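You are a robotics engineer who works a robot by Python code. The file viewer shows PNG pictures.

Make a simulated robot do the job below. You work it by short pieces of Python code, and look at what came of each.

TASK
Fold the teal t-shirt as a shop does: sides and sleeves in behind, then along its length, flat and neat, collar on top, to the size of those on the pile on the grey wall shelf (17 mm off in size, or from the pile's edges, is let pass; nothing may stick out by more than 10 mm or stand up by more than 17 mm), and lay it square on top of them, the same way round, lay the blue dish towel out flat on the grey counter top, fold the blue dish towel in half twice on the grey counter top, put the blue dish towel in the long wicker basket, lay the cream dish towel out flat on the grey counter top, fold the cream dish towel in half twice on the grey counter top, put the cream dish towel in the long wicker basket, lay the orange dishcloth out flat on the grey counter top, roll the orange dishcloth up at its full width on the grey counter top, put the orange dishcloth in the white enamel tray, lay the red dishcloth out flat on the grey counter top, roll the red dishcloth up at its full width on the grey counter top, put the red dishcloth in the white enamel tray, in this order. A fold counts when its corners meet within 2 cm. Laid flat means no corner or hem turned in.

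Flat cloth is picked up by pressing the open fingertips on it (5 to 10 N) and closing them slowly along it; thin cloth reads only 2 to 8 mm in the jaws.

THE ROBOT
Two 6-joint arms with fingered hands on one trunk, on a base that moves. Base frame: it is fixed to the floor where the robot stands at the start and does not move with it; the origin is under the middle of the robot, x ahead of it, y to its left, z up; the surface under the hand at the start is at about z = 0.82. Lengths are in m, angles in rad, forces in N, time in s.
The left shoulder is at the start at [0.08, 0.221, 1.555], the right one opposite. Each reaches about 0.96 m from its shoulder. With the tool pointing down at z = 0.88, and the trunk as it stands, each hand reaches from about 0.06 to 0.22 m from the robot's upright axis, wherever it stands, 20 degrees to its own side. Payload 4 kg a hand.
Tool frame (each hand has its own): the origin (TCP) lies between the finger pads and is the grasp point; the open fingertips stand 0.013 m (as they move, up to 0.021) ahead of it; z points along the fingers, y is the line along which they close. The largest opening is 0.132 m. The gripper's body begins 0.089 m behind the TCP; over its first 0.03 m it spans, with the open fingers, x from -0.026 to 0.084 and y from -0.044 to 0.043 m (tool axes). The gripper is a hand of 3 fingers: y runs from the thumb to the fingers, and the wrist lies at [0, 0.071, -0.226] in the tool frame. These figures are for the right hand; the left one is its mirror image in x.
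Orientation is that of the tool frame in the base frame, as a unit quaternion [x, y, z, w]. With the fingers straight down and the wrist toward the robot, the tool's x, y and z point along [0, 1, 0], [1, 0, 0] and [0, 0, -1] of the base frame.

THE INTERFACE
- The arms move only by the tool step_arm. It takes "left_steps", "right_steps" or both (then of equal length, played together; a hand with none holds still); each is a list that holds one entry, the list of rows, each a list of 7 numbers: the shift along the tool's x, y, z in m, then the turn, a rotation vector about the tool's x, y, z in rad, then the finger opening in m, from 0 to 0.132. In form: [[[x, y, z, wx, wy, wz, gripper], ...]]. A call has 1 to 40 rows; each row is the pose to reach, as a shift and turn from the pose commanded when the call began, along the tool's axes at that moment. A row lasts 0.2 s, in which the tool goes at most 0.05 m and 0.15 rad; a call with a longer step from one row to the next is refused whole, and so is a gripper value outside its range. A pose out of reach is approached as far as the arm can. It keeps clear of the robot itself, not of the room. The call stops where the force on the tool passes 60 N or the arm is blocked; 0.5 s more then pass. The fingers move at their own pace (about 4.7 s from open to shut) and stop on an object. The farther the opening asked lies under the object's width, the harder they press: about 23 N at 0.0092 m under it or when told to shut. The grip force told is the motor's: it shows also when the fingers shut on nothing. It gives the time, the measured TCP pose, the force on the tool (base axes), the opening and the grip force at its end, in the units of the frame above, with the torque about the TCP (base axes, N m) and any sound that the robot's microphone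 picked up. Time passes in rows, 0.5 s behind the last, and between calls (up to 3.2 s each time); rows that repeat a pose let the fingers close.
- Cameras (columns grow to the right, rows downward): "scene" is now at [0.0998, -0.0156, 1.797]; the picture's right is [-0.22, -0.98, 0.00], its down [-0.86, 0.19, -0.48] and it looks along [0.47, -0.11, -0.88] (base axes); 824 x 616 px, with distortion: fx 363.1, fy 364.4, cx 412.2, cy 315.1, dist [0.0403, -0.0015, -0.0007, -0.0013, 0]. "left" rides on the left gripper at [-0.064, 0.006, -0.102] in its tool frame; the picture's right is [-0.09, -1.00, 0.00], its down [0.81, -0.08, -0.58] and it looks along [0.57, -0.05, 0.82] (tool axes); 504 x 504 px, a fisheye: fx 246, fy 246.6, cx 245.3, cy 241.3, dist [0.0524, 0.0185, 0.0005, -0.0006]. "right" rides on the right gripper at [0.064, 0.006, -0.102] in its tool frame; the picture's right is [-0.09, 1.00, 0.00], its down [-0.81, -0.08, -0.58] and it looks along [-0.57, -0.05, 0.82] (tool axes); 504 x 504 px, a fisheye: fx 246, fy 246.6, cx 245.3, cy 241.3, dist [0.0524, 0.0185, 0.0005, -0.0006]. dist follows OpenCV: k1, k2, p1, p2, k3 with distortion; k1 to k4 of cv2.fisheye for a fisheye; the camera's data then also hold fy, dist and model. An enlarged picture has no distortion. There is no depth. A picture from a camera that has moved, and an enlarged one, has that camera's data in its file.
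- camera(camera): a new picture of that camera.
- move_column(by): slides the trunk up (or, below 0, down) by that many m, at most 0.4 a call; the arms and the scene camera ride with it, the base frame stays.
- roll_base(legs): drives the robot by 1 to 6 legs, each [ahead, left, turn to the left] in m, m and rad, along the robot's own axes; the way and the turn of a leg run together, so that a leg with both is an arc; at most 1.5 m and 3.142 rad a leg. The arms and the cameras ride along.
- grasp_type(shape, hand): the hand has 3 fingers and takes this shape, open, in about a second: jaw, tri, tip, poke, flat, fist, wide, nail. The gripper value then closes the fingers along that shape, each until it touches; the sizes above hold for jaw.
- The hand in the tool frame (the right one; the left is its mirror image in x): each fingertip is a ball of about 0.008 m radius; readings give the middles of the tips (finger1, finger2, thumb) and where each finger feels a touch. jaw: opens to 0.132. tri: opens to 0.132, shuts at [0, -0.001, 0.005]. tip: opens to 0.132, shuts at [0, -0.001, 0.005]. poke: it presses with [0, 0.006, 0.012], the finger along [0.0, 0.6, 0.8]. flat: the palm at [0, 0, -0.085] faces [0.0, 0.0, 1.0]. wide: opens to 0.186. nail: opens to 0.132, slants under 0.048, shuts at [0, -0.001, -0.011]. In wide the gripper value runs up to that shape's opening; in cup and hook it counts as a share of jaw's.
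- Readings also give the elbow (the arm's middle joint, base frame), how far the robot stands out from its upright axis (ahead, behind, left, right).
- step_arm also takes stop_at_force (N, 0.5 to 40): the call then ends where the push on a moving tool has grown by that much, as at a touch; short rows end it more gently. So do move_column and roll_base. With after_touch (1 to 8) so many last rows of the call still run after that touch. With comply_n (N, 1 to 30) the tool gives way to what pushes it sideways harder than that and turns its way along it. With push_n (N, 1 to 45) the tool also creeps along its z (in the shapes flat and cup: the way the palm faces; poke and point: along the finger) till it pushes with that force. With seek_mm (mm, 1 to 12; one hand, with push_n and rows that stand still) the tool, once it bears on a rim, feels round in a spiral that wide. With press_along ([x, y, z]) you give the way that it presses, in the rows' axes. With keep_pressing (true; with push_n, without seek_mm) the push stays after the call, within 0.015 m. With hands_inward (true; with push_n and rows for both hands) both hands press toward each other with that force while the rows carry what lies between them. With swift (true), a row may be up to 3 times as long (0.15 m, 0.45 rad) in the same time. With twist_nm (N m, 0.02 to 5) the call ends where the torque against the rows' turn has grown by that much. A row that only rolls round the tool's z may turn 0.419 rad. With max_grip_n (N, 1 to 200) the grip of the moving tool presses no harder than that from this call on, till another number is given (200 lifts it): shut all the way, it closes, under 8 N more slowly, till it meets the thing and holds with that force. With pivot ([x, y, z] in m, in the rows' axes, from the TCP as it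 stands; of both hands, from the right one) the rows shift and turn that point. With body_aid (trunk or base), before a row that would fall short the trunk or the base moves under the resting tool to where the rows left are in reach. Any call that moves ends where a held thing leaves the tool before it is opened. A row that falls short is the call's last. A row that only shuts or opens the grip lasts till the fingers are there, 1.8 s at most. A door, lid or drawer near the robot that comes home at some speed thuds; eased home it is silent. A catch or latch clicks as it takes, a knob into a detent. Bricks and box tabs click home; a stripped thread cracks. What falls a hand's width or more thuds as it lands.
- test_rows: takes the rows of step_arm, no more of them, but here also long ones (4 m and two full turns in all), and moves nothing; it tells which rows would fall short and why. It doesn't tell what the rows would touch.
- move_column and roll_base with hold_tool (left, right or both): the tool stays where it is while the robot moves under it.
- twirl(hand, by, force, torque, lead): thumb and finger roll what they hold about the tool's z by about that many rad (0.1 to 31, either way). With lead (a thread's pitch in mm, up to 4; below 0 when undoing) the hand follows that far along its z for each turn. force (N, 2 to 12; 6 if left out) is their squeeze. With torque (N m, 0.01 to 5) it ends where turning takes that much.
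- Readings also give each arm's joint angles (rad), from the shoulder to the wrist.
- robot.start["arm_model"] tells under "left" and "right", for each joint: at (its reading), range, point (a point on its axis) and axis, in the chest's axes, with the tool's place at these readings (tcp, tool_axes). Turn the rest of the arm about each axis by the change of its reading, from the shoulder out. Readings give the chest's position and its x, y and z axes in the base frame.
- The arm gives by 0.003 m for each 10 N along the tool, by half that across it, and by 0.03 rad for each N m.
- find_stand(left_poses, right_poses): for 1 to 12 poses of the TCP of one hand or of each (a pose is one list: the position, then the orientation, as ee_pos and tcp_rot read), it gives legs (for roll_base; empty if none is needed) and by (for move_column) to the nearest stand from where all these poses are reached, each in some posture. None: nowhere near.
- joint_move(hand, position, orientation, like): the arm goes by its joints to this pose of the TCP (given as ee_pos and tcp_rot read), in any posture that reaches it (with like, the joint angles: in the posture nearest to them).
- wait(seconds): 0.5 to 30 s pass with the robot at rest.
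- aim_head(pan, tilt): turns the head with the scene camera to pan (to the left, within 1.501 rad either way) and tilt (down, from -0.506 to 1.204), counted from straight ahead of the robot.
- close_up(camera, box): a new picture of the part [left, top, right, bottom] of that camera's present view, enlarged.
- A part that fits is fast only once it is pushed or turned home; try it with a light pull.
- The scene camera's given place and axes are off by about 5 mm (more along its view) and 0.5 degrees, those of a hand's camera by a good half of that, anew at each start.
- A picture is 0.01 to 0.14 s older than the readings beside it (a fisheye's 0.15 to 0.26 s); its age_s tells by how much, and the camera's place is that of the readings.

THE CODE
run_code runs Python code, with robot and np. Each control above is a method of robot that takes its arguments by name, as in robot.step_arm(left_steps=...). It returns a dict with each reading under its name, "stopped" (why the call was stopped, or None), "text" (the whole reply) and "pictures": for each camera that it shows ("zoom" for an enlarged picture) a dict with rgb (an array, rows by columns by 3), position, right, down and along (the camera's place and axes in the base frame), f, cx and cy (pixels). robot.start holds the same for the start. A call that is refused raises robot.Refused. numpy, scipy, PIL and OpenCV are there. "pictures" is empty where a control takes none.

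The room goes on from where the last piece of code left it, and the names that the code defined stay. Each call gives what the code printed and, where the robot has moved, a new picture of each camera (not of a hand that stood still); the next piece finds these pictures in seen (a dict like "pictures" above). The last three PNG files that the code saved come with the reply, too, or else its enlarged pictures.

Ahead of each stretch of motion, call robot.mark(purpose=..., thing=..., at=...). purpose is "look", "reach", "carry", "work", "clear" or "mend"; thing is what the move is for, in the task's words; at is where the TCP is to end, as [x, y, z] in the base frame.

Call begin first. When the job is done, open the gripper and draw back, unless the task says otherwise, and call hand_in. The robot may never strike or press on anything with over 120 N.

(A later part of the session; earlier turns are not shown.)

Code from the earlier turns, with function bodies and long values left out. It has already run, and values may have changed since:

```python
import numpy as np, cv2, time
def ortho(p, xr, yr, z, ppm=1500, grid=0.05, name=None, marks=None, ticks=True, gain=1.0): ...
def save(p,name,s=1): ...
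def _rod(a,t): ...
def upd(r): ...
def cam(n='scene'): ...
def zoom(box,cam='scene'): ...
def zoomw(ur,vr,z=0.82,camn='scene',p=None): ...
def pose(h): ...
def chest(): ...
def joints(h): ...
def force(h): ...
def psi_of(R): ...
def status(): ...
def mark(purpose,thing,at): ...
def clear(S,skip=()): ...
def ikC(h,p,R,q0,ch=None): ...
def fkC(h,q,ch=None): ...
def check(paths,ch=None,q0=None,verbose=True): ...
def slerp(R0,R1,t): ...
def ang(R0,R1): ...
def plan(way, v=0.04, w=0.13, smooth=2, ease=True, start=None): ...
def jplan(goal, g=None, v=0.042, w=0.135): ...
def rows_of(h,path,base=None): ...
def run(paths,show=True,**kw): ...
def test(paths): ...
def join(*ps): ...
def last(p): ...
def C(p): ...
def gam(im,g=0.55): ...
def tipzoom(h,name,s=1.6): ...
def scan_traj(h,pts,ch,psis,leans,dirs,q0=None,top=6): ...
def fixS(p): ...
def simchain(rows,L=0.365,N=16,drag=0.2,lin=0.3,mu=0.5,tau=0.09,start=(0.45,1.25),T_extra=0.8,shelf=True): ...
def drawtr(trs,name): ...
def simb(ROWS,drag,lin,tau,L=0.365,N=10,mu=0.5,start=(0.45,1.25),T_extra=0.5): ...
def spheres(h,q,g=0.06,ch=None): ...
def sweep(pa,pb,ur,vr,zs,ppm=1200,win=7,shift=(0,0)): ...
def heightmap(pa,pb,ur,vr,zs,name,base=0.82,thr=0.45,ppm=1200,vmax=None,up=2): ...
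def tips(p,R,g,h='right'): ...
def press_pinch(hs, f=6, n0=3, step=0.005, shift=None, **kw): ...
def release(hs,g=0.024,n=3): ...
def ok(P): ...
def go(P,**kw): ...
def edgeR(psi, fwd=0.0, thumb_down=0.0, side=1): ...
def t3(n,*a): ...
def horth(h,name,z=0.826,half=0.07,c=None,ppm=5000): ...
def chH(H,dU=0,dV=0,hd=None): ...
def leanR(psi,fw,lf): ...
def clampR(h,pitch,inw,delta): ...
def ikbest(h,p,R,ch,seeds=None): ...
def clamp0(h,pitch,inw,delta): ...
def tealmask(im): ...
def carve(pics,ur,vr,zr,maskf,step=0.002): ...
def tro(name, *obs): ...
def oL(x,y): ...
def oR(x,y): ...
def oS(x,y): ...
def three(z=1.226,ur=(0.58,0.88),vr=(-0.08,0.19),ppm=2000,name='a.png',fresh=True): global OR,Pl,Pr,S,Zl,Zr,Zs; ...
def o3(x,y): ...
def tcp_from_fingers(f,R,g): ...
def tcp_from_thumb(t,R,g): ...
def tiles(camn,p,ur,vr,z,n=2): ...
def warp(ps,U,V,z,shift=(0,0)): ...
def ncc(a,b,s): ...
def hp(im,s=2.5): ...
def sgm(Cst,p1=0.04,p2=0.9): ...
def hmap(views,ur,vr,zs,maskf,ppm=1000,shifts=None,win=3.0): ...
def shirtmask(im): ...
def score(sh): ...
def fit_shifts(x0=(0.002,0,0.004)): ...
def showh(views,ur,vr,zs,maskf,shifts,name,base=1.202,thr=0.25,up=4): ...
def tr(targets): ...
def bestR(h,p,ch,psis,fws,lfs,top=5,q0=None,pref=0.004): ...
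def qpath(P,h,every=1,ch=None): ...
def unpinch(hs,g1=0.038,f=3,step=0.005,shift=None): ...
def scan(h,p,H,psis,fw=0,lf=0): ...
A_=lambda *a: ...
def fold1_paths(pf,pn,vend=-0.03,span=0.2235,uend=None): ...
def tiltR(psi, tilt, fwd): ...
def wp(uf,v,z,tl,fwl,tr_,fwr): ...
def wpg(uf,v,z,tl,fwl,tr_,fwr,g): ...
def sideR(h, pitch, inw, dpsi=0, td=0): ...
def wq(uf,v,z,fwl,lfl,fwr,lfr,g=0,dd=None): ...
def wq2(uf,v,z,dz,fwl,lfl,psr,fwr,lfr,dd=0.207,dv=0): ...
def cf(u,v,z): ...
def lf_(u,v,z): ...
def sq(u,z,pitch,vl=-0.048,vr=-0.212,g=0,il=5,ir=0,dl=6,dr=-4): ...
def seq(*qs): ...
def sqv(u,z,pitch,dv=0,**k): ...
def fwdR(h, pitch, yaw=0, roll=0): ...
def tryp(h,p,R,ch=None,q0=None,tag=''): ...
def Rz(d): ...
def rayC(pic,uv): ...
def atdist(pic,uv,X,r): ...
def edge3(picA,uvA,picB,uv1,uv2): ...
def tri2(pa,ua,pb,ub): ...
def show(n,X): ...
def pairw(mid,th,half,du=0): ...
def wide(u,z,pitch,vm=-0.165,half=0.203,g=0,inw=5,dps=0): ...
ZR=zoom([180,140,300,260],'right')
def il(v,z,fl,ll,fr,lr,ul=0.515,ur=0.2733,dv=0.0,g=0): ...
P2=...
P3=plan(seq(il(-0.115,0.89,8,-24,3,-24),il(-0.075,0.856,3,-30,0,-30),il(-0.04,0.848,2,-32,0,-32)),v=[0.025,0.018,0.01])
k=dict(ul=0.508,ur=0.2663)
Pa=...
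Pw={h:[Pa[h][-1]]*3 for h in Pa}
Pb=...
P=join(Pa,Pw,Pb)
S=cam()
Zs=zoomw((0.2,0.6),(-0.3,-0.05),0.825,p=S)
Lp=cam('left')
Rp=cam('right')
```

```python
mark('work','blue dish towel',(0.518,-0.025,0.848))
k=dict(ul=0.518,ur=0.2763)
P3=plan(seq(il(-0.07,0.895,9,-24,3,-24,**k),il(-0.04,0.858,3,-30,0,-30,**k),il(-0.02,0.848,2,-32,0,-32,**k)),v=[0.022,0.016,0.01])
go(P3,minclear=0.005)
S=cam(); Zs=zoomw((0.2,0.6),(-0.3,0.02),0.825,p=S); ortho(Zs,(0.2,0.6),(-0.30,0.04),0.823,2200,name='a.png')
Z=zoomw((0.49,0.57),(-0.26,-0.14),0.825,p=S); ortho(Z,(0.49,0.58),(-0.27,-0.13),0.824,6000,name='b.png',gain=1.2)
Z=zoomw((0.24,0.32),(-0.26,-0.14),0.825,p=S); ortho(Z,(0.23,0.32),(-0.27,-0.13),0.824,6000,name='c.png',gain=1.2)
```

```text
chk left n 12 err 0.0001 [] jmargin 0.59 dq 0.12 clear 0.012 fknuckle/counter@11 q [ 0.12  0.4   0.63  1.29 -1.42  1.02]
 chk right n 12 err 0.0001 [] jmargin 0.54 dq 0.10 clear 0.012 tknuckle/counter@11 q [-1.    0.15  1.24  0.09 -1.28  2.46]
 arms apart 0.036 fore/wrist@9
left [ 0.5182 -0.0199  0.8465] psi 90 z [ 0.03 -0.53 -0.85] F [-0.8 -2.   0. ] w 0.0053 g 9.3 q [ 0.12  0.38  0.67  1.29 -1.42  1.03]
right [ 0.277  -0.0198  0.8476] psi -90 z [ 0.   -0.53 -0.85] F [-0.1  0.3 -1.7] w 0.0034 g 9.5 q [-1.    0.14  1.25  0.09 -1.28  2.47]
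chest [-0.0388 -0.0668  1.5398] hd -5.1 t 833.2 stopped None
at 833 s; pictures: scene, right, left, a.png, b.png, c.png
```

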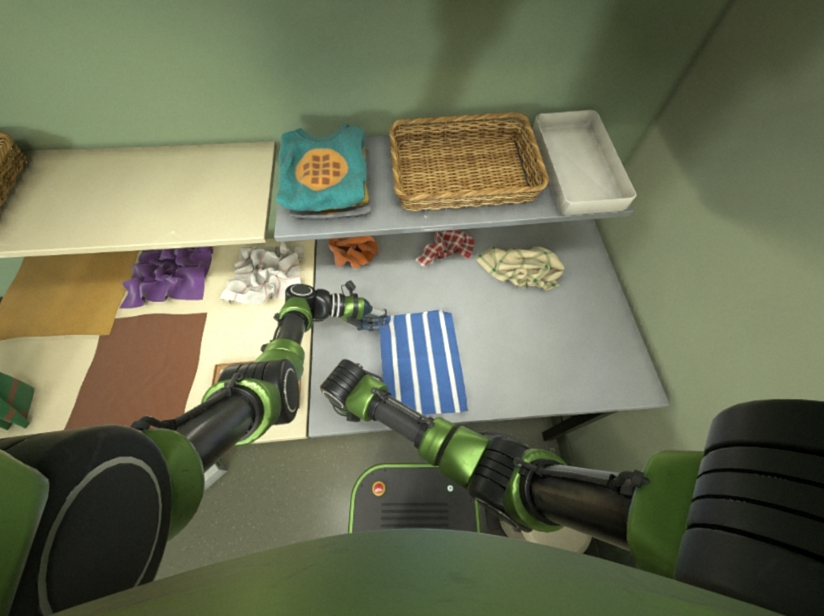

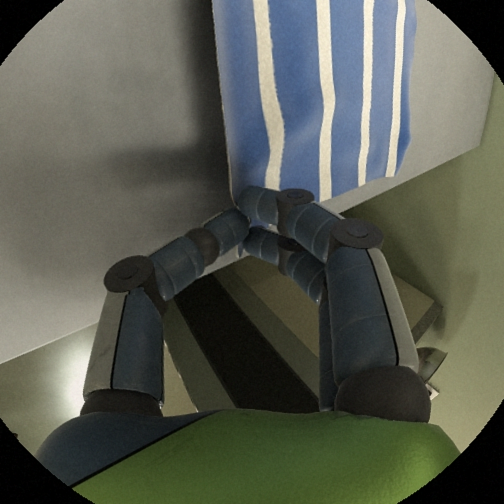

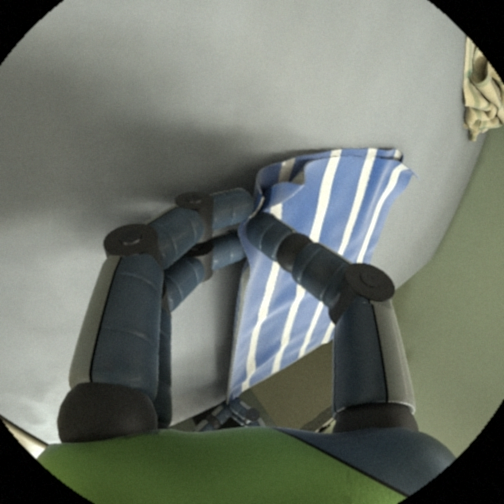

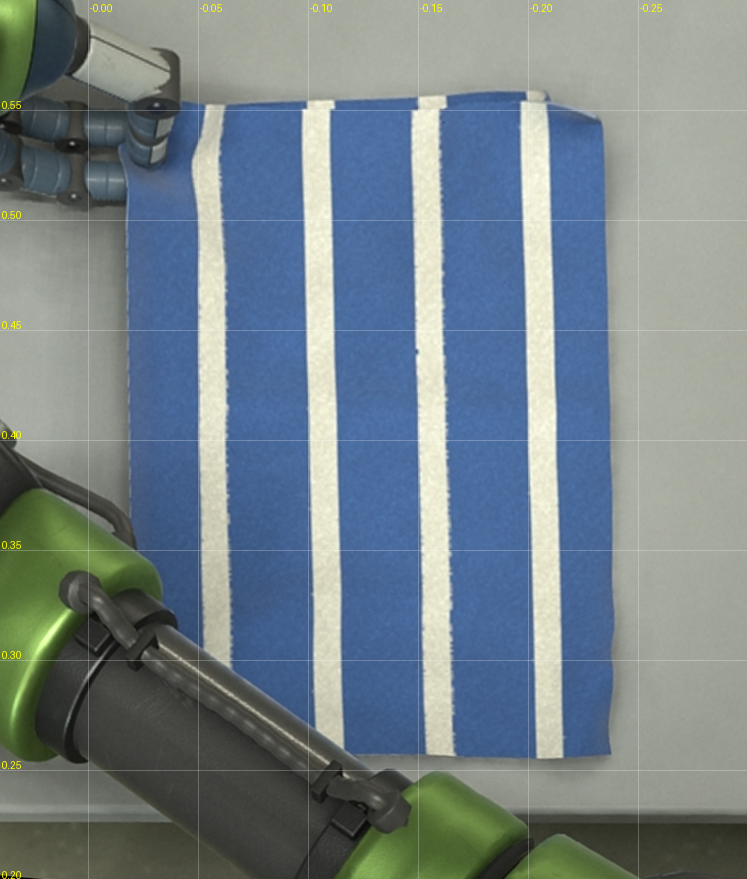

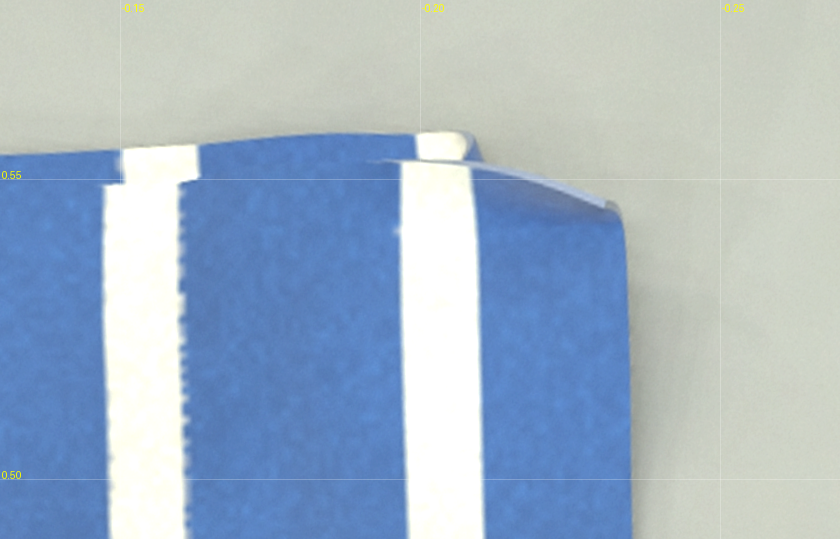

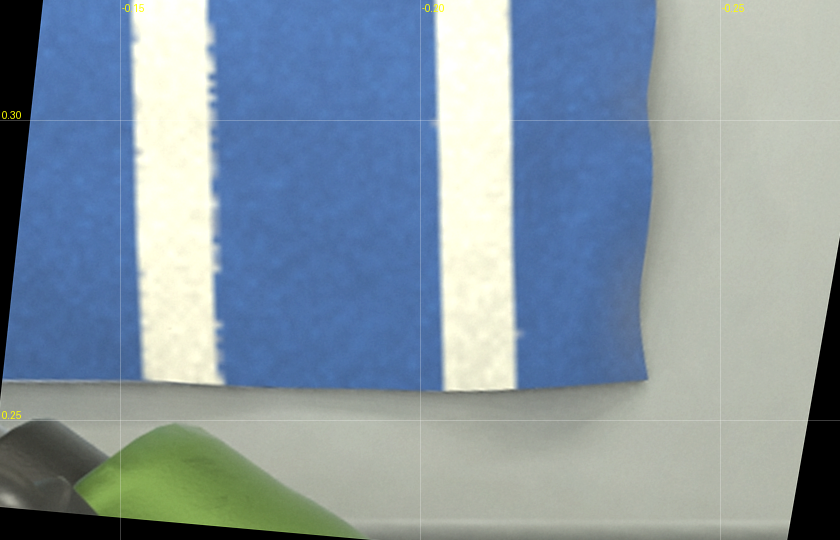

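```python
pl,Rl=pose('left'); pr,Rr=pose('right')
fl=(tips(pl,Rl,0)[0]+tips(pl,Rl,0)[1])/2; tr=tips(pr,Rr,0)[2]
gs=(0.008,0.014,0.02,0.026)
P2={'left':[(tcp_from_fingers(fl,Rl,g),Rl,g) for g in gs],'right':[(tcp_from_thumb(tr,Rr,g),Rr,g) for g in gs]}
P3=plan({h:[(P2[h][-1][0]+[0,0.03,-0.002],P2[h][-1][1],0.028),(P2[h][-1][0]+[0,0.04,0.035],leanR(90 if h=='left' else -90,3,-18),0.028)] for h in P2},v=0.012,start=last(P2))
P=join(P2,P3); mark('clear','blue dish towel',P['left'][-1][0]); go(P,minclear=0.003)
S=cam(); Zs=zoomw((0.2,0.6),(-0.3,0.02),0.825,p=S); ortho(Zs,(0.2,0.6),(-0.30,0.04),0.823,2200,name='a.png')
ZL=zoom([350,120,430,200],'left'); save(ZL['rgb'],'b.png')
for H in (1.54,1.584):
  for psi,fw,lf in [(-38,12,-9),(-38,16,-12),(-38,20,-15),(-55,14,-14)]:
    tryp('right',(0.56,-0.23,0.836),leanR(psi,fw,lf),chH(H),np.array([0,0.3,0,0.8,0.3,-1.3,0.6]),tag=f'{H} {psi} {fw}')
```

```text
chk left n 12 err 0.0001 [] jmargin 0.56 dq 0.14 clear 0.012 fknuckle/counter@0 q [ 0.09  0.23  1.15  1.03 -1.43  1.37]
 chk right n 12 err 0.0001 [] jmargin 0.53 dq 0.09 clear 0.013 tknuckle/counter@0 q [-0.98  0.03  1.53  0.22 -1.24  2.4 ]
 arms apart 0.022 fore/wrist@8
left [0.518  0.0091 0.8885] psi 89 z [ 0.05 -0.32 -0.95] F [-0.4 -1.7 -0.3] w 0.0282 g 0.1 q [ 0.09  0.22  1.17  1.03 -1.44  1.36]
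right [0.2769 0.0097 0.8897] psi -91 z [ 0.05 -0.31 -0.95] F [ 0.1  0.8 -1.2] w 0.0283 g 0.1 q [-0.99  0.04  1.53  0.21 -1.24  2.42]
chest [-0.0394 -0.0668  1.5398] hd -5.1 t 836.2 stopped None
1.54 -38 12 right [ 0.56  -0.23   0.836] err [0.0036] m 0.1 [-0.19  0.8   0.    0.14  0.31 -1.27  0.62]
1.54 -38 16 right [ 0.56  -0.23   0.836] err [0.] m 0.47 [-0.22  0.61  0.    0.5   0.26 -1.37  0.71]
1.54 -38 20 right [ 0.56  -0.23   0.836] err [0.] m 0.62 [-0.25  0.53  0.    0.65  0.2  -1.36  0.76]
1.54 -55 14 right [ 0.56  -0.23   0.836] err [0.] m 0.56 [-0.21  0.56  0.    0.6   0.35 -1.3   0.94]
1.584 -38 12 right [ 0.56  -0.23   0.836] err [0.0367] m 0.0 [-0.19  0.81  0.    0.03  0.31 -1.17  0.6 ]
1.584 -38 16 right [ 0.56  -0.23   0.836] err [0.0262] m 0.0 [-0.22  0.79  0.    0.04  0.27 -1.09  0.63]
1.584 -38 20 right [ 0.56  -0.23   0.836] err [0.0119] m 0.0 [-0.25  0.85  0.    0.03  0.24 -0.91  0.65]
1.584 -55 14 right [ 0.56  -0.23   0.836] err [0.023] m 0.04 [-0.21  0.77  0.    0.07  0.39 -1.    0.82]
at 836 s; pictures: scene, right, left, a.png, b.png
```

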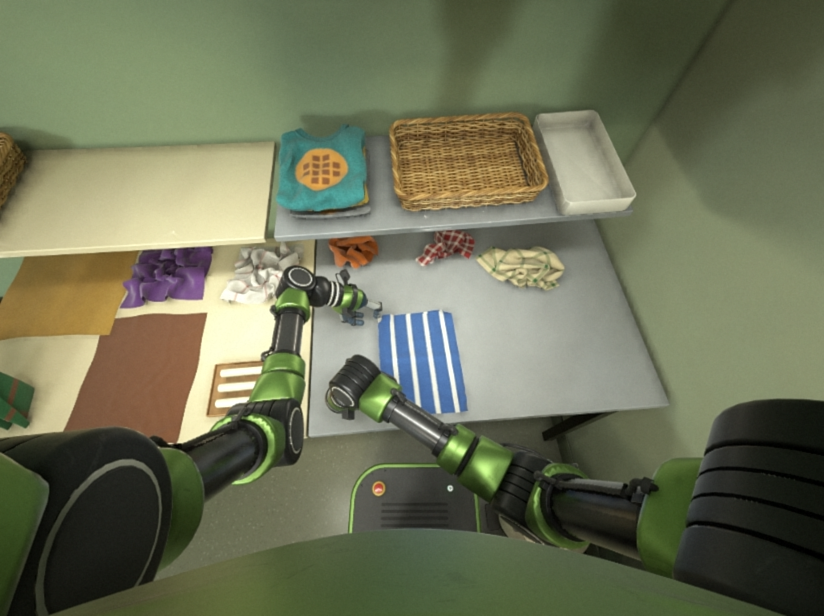

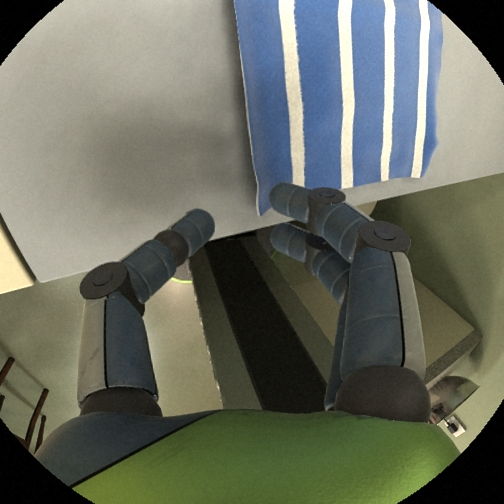

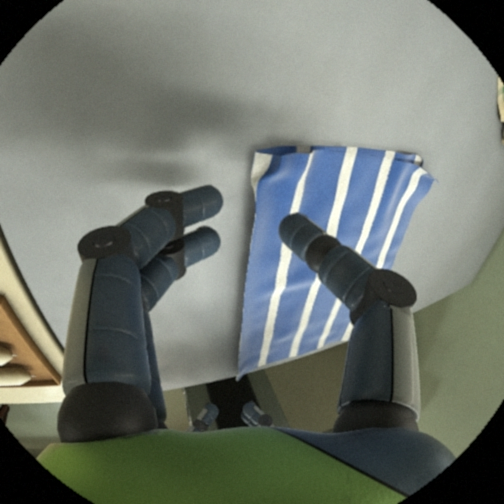

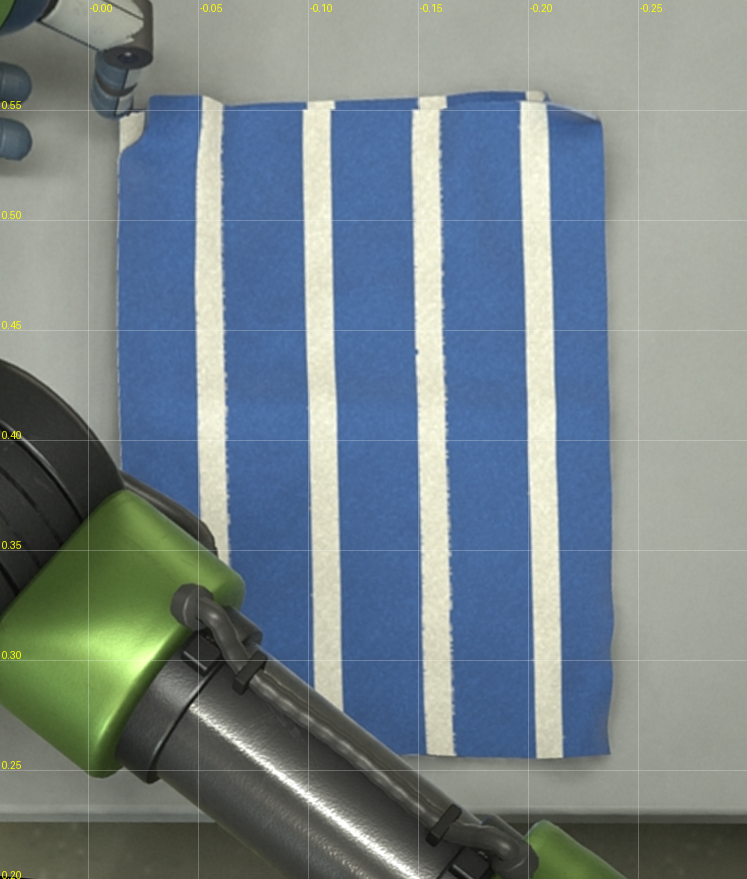

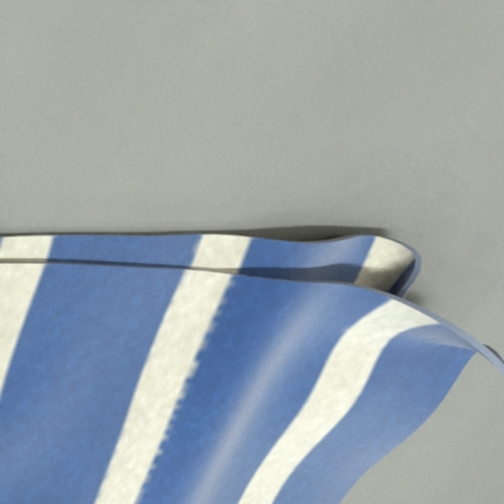

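```python
Z=zoomw((0.51,0.575),(-0.25,-0.15),0.825,p=S); save(np.clip(Z['rgb'].astype(float)*1.3,0,255).astype(np.uint8),'a.png')
ZL=zoom([390,135,440,185],'left'); save(np.clip(ZL['rgb'].astype(float)*1.3,0,255).astype(np.uint8),'b.png')
```

```text
at 836 s; pictures: a.png, b.png
```

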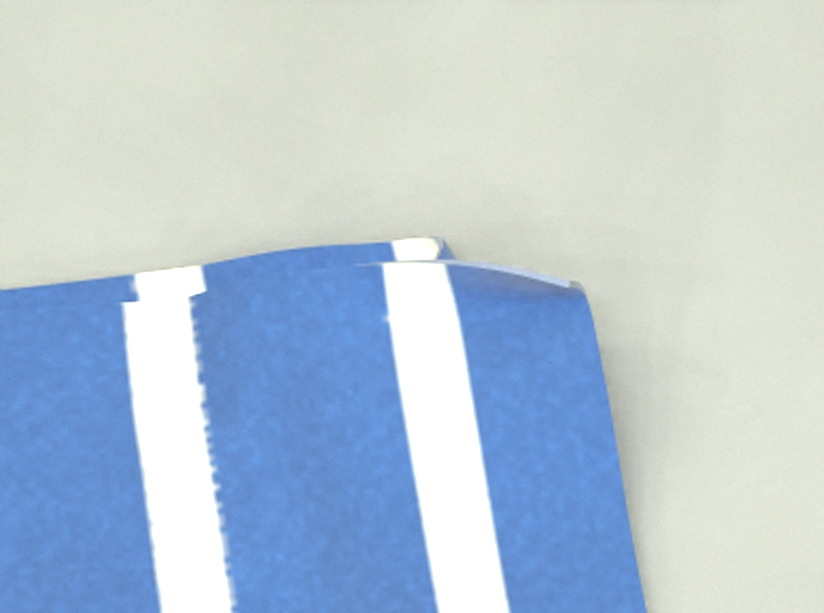

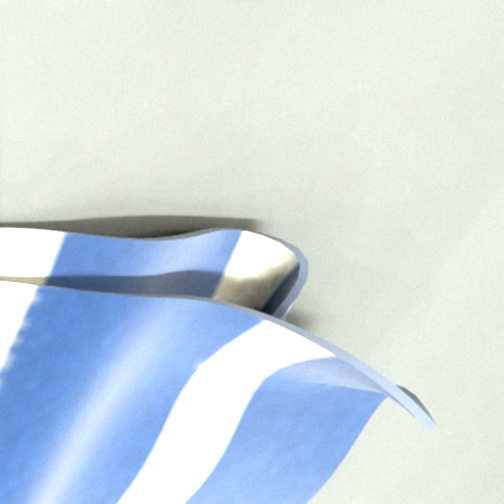

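```python
for n,a_,b_ in [('top s9L',(262,320),(384,265)),('top s9R',(335,356),(445,264)),('C tip',(432,426),(572,287)),('bot s1L',(240,230),(392,240)),('bot s1R',(300,258),(440,238)),('top s8R',(40,287),(190,296)),('bot s2R',(65,233),(202,266))]:
    X=tri2(ZL,a_,Z,b_); print(n,np.round(X[0],4),round(X[1],4))
for H in (1.54,1.50,1.47):
  for psi,td,fw in [(-120,8,0),(-135,8,0),(-120,12,8),(-105,10,0),(-145,10,0)]:
    R=edgeR(psi,fw,0); R=_rod(np.cross([0,0,-1.],R[:,1]),np.radians(td))@R
    p=tcp_from_thumb((0.562,-0.185,0.831),R,0.05)
    tryp('right',p,R,chH(H),np.array([0,0.3,0,0.8,0.3,-1.0,2.0]),tag=f'{H} {psi} {td} fz{tips(p,R,0.05)[0][2]:.3f}')
```

```text
top s9L [ 0.5439 -0.1946  0.8386] 0.0016
top s9R [ 0.5401 -0.205   0.8445] 0.0016
C tip [ 0.5308 -0.2267  0.85  ] 0.0013
bot s1L [ 0.5546 -0.1981  0.8273] 0.002
bot s1R [ 0.5517 -0.2064  0.8323] 0.0019
top s8R [ 0.5461 -0.1595  0.8289] 0.0012
bot s2R [ 0.5531 -0.1625  0.8268] 0.0012
1.54 -120 8 fz0.839 right [ 0.545 -0.214  0.84 ] err [0.] m 0.74 [-0.18  0.46  0.    0.77  0.55 -0.97  1.93]
1.54 -135 8 fz0.839 right [ 0.539 -0.208  0.84 ] err [0.0001] m 0.75 [-0.21  0.4   0.    0.87  0.45 -0.87  2.25]
1.54 -120 12 fz0.846 right [ 0.545 -0.213  0.842] err [0.] m 0.86 [-0.25  0.39  0.    0.89  0.39 -0.91  2.01]
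1.54 -105 10 fz0.842 right [ 0.554 -0.217  0.841] err [0.] m 0.59 [-0.18  0.55  0.    0.62  0.57 -1.06  1.67]
1.54 -145 10 fz0.842 right [ 0.535 -0.204  0.841] err [0.0001] m 0.48 [-0.24  0.4   0.    0.87  0.31 -0.83  2.52]
1.5 -120 8 fz0.839 right [ 0.545 -0.214  0.84 ] err [0.0001] m 0.9 [-0.18  0.4   0.    1.    0.51 -1.11  2.02]
1.5 -135 8 fz0.839 right [ 0.539 -0.208  0.84 ] err [0.0001] m 0.67 [-0.21  0.35  0.    1.07  0.4  -1.    2.33]
1.5 -120 12 fz0.846 right [ 0.545 -0.213  0.842] err [0.] m 0.93 [-0.25  0.35  0.    1.09  0.35 -1.05  2.07]
1.5 -105 10 fz0.842 right [ 0.554 -0.217  0.841] err [0.] m 0.79 [-0.18  0.47  0.    0.89  0.53 -1.21  1.77]
1.5 -145 10 fz0.842 right [ 0.535 -0.204  0.841] err [0.0001] m 0.43 [-0.24  0.35  0.    1.07  0.28 -0.97  2.57]
1.47 -120 8 fz0.839 right [ 0.545 -0.214  0.84 ] err [0.] m 0.81 [-0.18  0.38  0.    1.12  0.48 -1.2   2.08]
1.47 -135 8 fz0.839 right [ 0.539 -0.208  0.84 ] err [0.] m 0.63 [-0.21  0.33  0.    1.19  0.38 -1.09  2.37]
1.47 -120 12 fz0.846 right [ 0.545 -0.213  0.842] err [0.] m 0.86 [-0.25  0.33  0.    1.2   0.34 -1.14  2.11]
1.47 -105 10 fz0.842 right [ 0.554 -0.217  0.841] err [0.] m 0.7 [-0.18  0.44  0.    1.03  0.51 -1.31  1.83]
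1.47 -145 10 fz0.842 right [ 0.535 -0.204  0.841] err [0.] m 0.4 [-0.24  0.33  0.    1.19  0.26 -1.06  2.6 ]
at 836 s; pictures: none, as the robot has not moved
```

```python
R=edgeR(-122,0,0); RT=_rod(np.cross([0,0,-1.],R[:,1]),np.radians(10))@R; g=0.06
def TT(u,v,z): return (tcp_from_thumb((u,v,z),RT,g),RT,g)
mark('mend','blue dish towel',TT(0.553,-0.184,0.833)[0])
RA=leanR(90,0,0)
P=plan({'right':[((0.32,-0.12,0.915),leanR(-100,4,-8),0.04),((0.46,-0.225,0.90),RT,0.055),TT(0.562,-0.184,0.862),TT(0.562,-0.184,0.845),TT(0.553,-0.184,0.8335)],
        'left':[((0.512,0.0,0.88),leanR(90,2,-12),0.028),((0.50,-0.04,0.865),RA,0.028),((0.495,-0.06,0.85),RA,0.028),((0.495,-0.06,0.838),RA,0.028),((0.495,-0.06,0.8325),RA,0.028)]},v=[0.035,0.035,0.025,0.01,0.006])
go(P,minclear=0.005)
ZR=zoom([110,110,330,330],'right'); save(ZR['rgb'],'a.png')
S=cam(); Z=zoomw((0.48,0.60),(-0.27,-0.13),0.83,p=S); save(np.clip(Z['rgb'].astype(float)*1.2,0,255).astype(np.uint8),'b.png')
```

```text
chk right n 19 err 0.0000 [] jmargin 0.61 dq 0.13 clear 0.003 wrist/shelf@13 q [-0.19  0.41  0.87  0.49 -1.    2.02]
 chk left n 19 err 0.0001 [] jmargin 0.57 dq 0.04 clear 0.027 wrist/shelf@6 q [-0.21  0.28  1.    0.73 -1.16  1.61]
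 arms apart 0.041 tknuckle/tknuckle@9
Traceback (most recent call last):
  File "code321", line 7, in <module>
    go(P,minclear=0.005)
    ~~^^^^^^^^^^^^^^^^^^
  File "code61", line 16, in go
    return _go(P,**kw)
  File "code20", line 6, in go
    raise RuntimeError('not run: '+str(bad))
RuntimeError: not run: ['right']
at 836 s; pictures: scene
```

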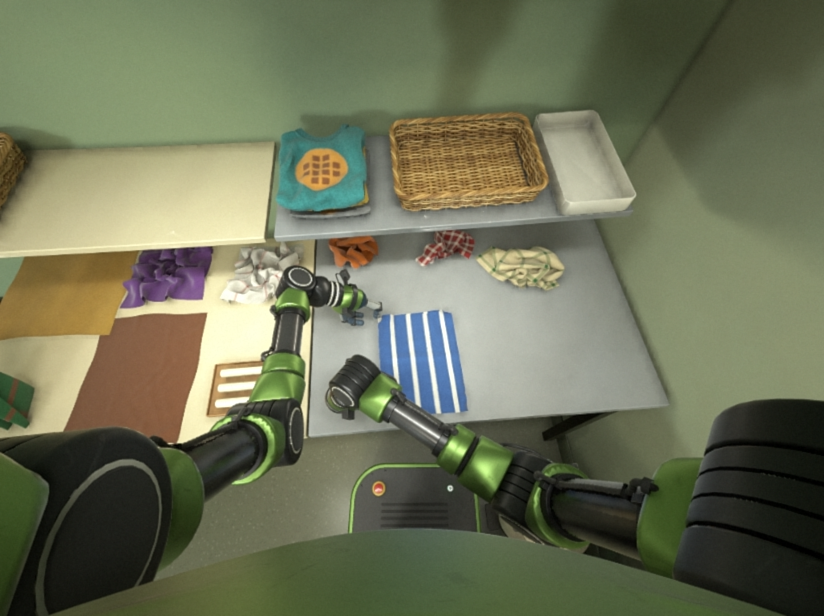

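```python
R=edgeR(-122,9,0); RT=_rod(np.cross([0,0,-1.],R[:,1]*[1,1,0]/np.linalg.norm(R[:2,1])),np.radians(11))@R
print(np.round(tips(*TT(0.553,-0.184,0.8335)),3))
P=plan({'right':[((0.32,-0.12,0.915),leanR(-100,4,-8),0.04),((0.46,-0.225,0.895),RT,0.055),TT(0.562,-0.184,0.86),TT(0.562,-0.184,0.845),TT(0.553,-0.184,0.8335)],
        'left':[((0.512,0.0,0.88),leanR(90,2,-12),0.028),((0.50,-0.04,0.865),RA,0.028),((0.495,-0.06,0.85),RA,0.028),((0.495,-0.06,0.838),RA,0.028),((0.495,-0.06,0.8325),RA,0.028)]},v=[0.035,0.035,0.025,0.01,0.006])
go(P,minclear=0.008)
ZR=zoom([110,110,330,330],'right'); save(ZR['rgb'],'a.png')
S=cam(); Z=zoomw((0.48,0.60),(-0.27,-0.13),0.83,p=S); save(np.clip(Z['rgb'].astype(float)*1.2,0,255).astype(np.uint8),'b.png')
```

```text
[[ 0.523 -0.254  0.849]
 [ 0.503 -0.242  0.845]
 [ 0.553 -0.184  0.834]]
 chk right n 19 err 0.0000 [] jmargin 0.60 dq 0.12 clear 0.027 tknuckle/counter@18 q [-0.24  0.32  1.01  0.37 -0.92  2.05]
 chk left n 19 err 0.0001 [] jmargin 0.57 dq 0.04 clear 0.027 wrist/shelf@6 q [-0.21  0.28  1.    0.73 -1.16  1.61]
 arms apart 0.036 tknuckle/tknuckle@10
left [ 0.4951 -0.0605  0.8354] psi 90 z [-0. -0. -1.] F [-0.8 -0.7  6.2] w 0.0288 g 0.0 q [-0.21  0.27  1.04  0.73 -1.18  1.62]
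right [ 0.5321 -0.2155  0.8441] psi -122 z [ 0.03 -0.24 -0.97] F [0.1 1.4 0.1] w 0.0587 g 0.1 q [-0.25  0.31  1.02  0.38 -0.93  2.05]
chest [-0.0393 -0.0679  1.5398] hd -5.1 t 840.4 stopped None
at 840 s; pictures: scene, right, left, a.png, b.png
```

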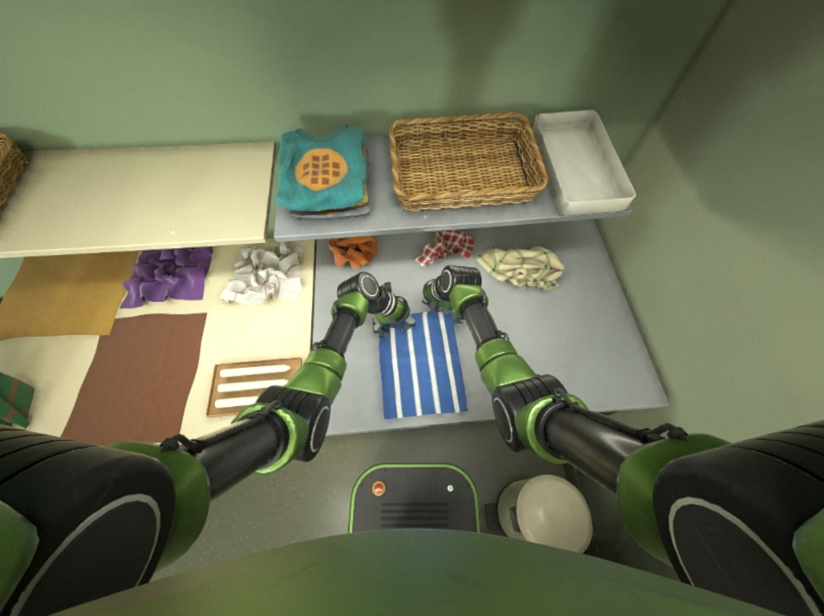

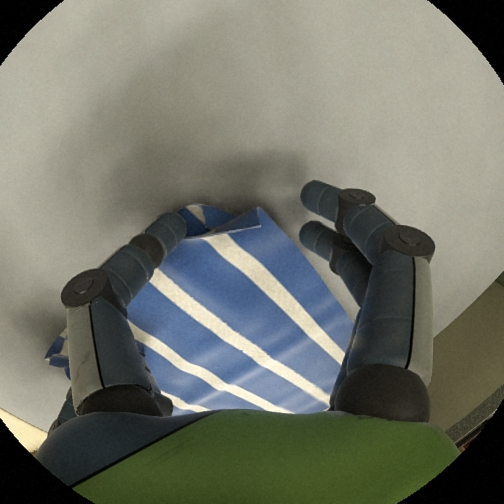

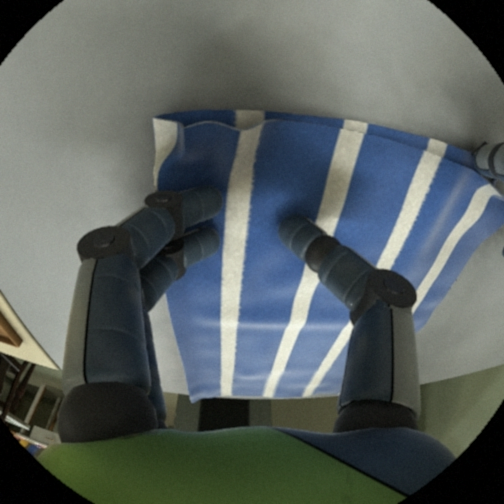

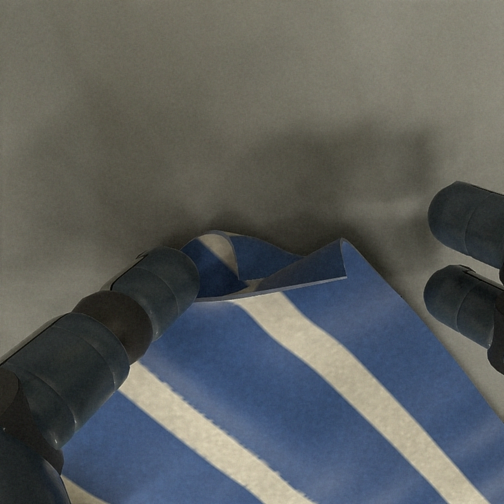

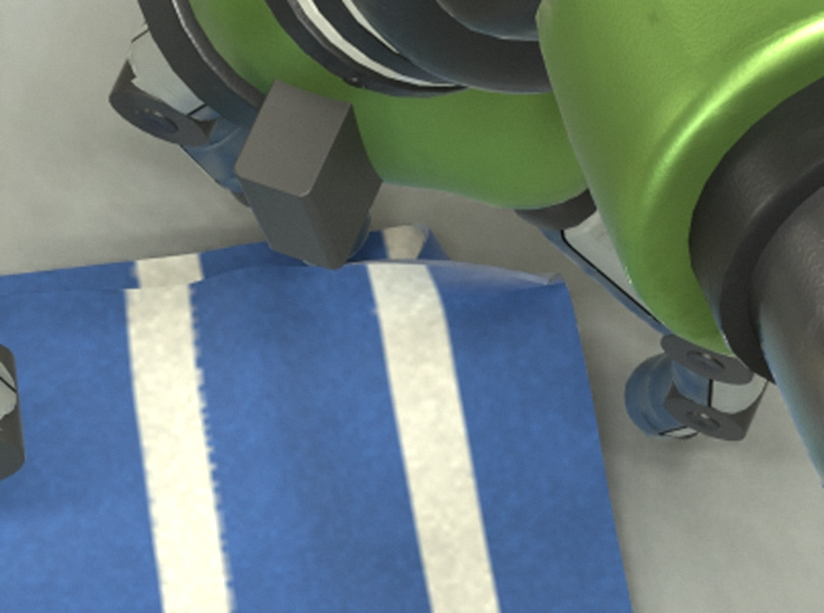

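```python
P=plan({'right':[TT(0.546,-0.185,0.8312),TT(0.538,-0.189,0.831),TT(0.541,-0.202,0.831),TT(0.548,-0.214,0.831)]},v=0.004,smooth=1)
go(P,minclear=0.008)
ZR=zoom([110,130,290,310],'right'); save(np.clip(ZR['rgb'].astype(float)*1.5,0,255).astype(np.uint8),'a.png')
S=cam(); Z=zoomw((0.48,0.60),(-0.27,-0.13),0.83,p=S); save(np.clip(Z['rgb'].astype(float)*1.2,0,255).astype(np.uint8),'b.png')
```

```text
chk right n 12 err 0.0000 [] jmargin 0.95 dq 0.02 clear 0.025 tknuckle/counter@4 q [-0.18  0.29  1.04  0.4  -0.95  1.98]
 arms apart 0.038 palm/palm@1
left [ 0.4953 -0.0607  0.8355] psi 90 z [-0. -0. -1.] F [-0.6 -0.9  5.8] w 0.0285 g 0.1 q [-0.21  0.27  1.04  0.73 -1.18  1.62]
right [ 0.5277 -0.2454  0.8428] psi -122 z [ 0.03 -0.25 -0.97] F [-0.3  1.9  0.1] w 0.0594 g 0.0 q [-0.19  0.28  1.06  0.39 -0.96  1.99]
chest [-0.0392 -0.068   1.5398] hd -5.1 t 843.1 stopped None
at 843 s; pictures: scene, right, a.png, b.png
```

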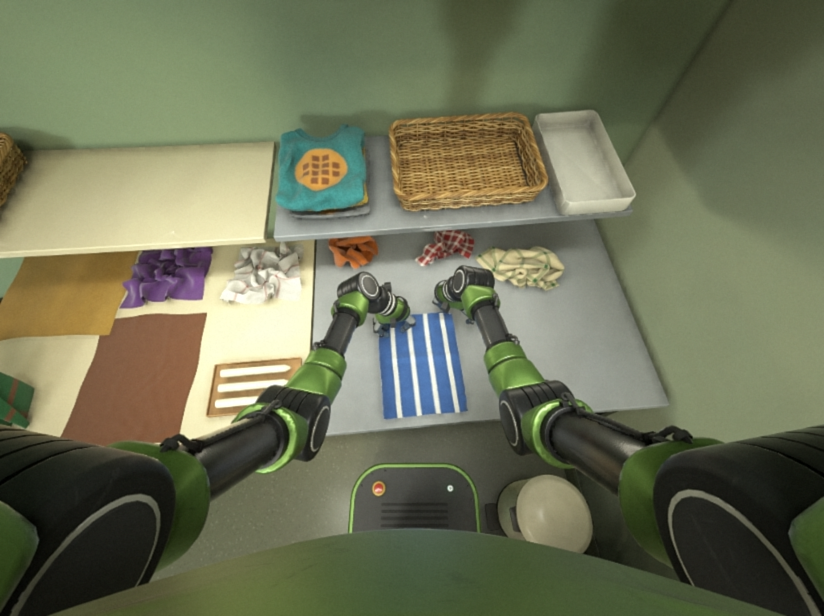

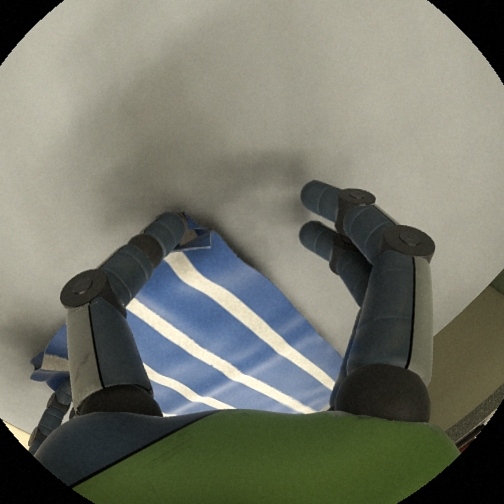

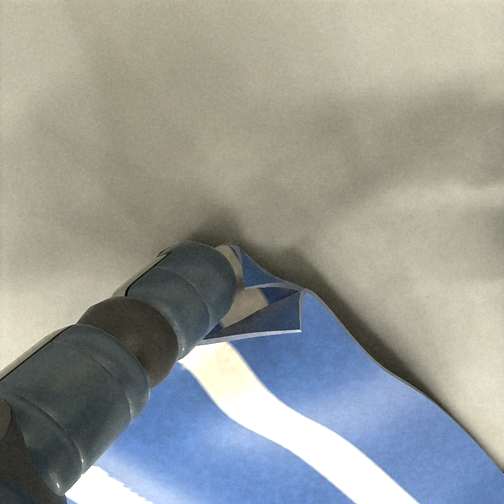

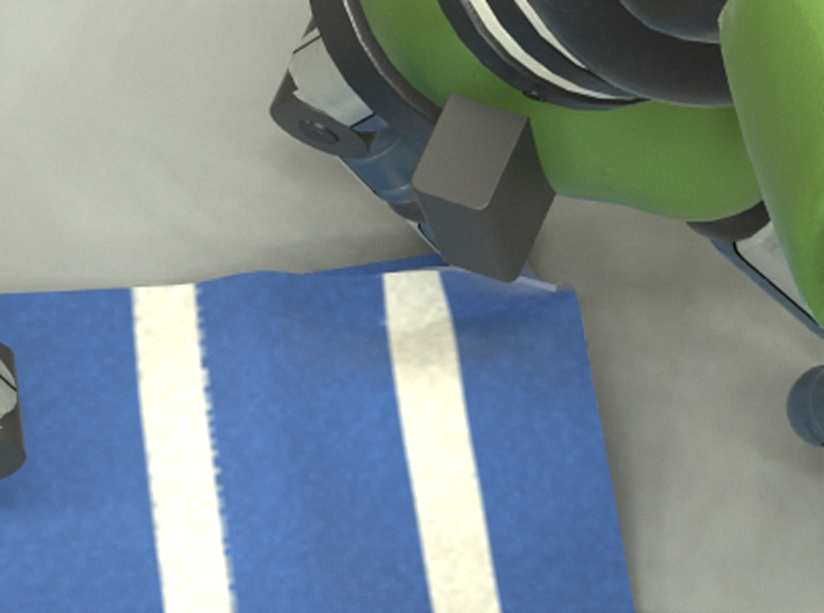

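```python
ZR=zoom([165,200,235,270],'right'); save(np.clip(ZR['rgb'].astype(float)*1.7,0,255).astype(np.uint8),'a.png')
ZL=zoom([400,110,504,230],'left'); save(np.clip(ZL['rgb'].astype(float)*1.3,0,255).astype(np.uint8),'b.png')
horth('right','c.png',z=0.826,half=0.04,c=(0.54,-0.215),ppm=9000)
```

```text
at 843 s; pictures: a.png, b.png, c.png
```

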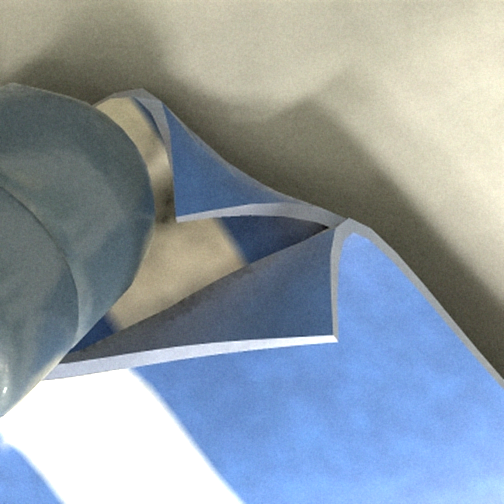

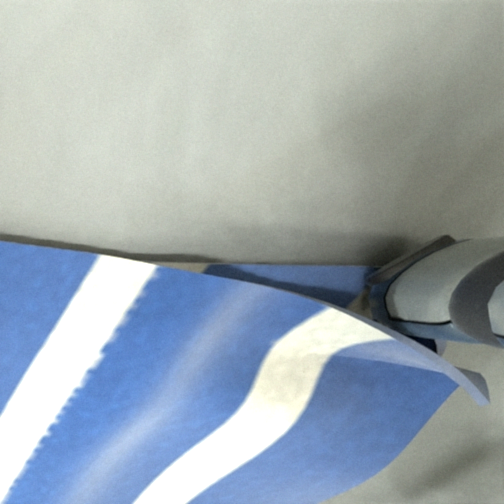

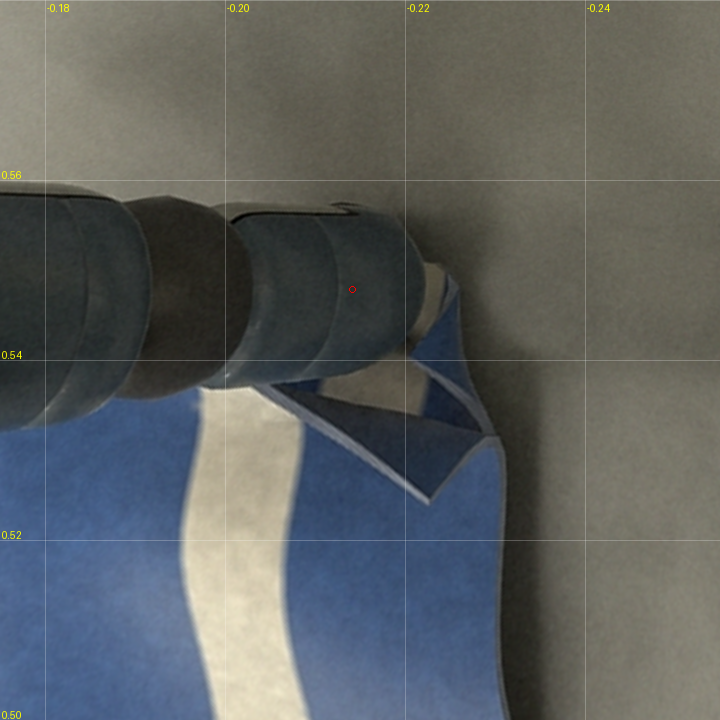

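```python
P=plan({'right':[TT(0.542,-0.214,0.831),TT(0.542,-0.221,0.8318),TT(0.544,-0.229,0.833),TT(0.545,-0.233,0.8285)]},v=0.003,smooth=1)
go(P,minclear=0.008)
ZR=zoom([150,180,240,270],'right'); save(np.clip(ZR['rgb'].astype(float)*1.7,0,255).astype(np.uint8),'a.png')
horth('right','c.png',z=0.826,half=0.04,c=(0.54,-0.225),ppm=9000)
```

```text
chk right n 11 err 0.0000 [] jmargin 1.01 dq 0.01 clear 0.022 tknuckle/counter@10 q [-0.15  0.28  1.05  0.41 -0.96  1.94]
 arms apart 0.065 tknuckle/thumb@2
left [ 0.4953 -0.0608  0.8356] psi 90 z [ 0. -0. -1.] F [ 0.3 -1.1  5.1] w 0.0277 g 0.0 q [-0.21  0.27  1.03  0.73 -1.18  1.62]
right [ 0.525  -0.2636  0.8418] psi -122 z [ 0.04 -0.24 -0.97] F [0.2 3.  4.2] w 0.0589 g 0.1 q [-0.14  0.27  1.08  0.42 -0.97  1.94]
chest [-0.0398 -0.0678  1.5399] hd -5.1 t 845.5 stopped None
at 846 s; pictures: scene, right, a.png, c.png
```

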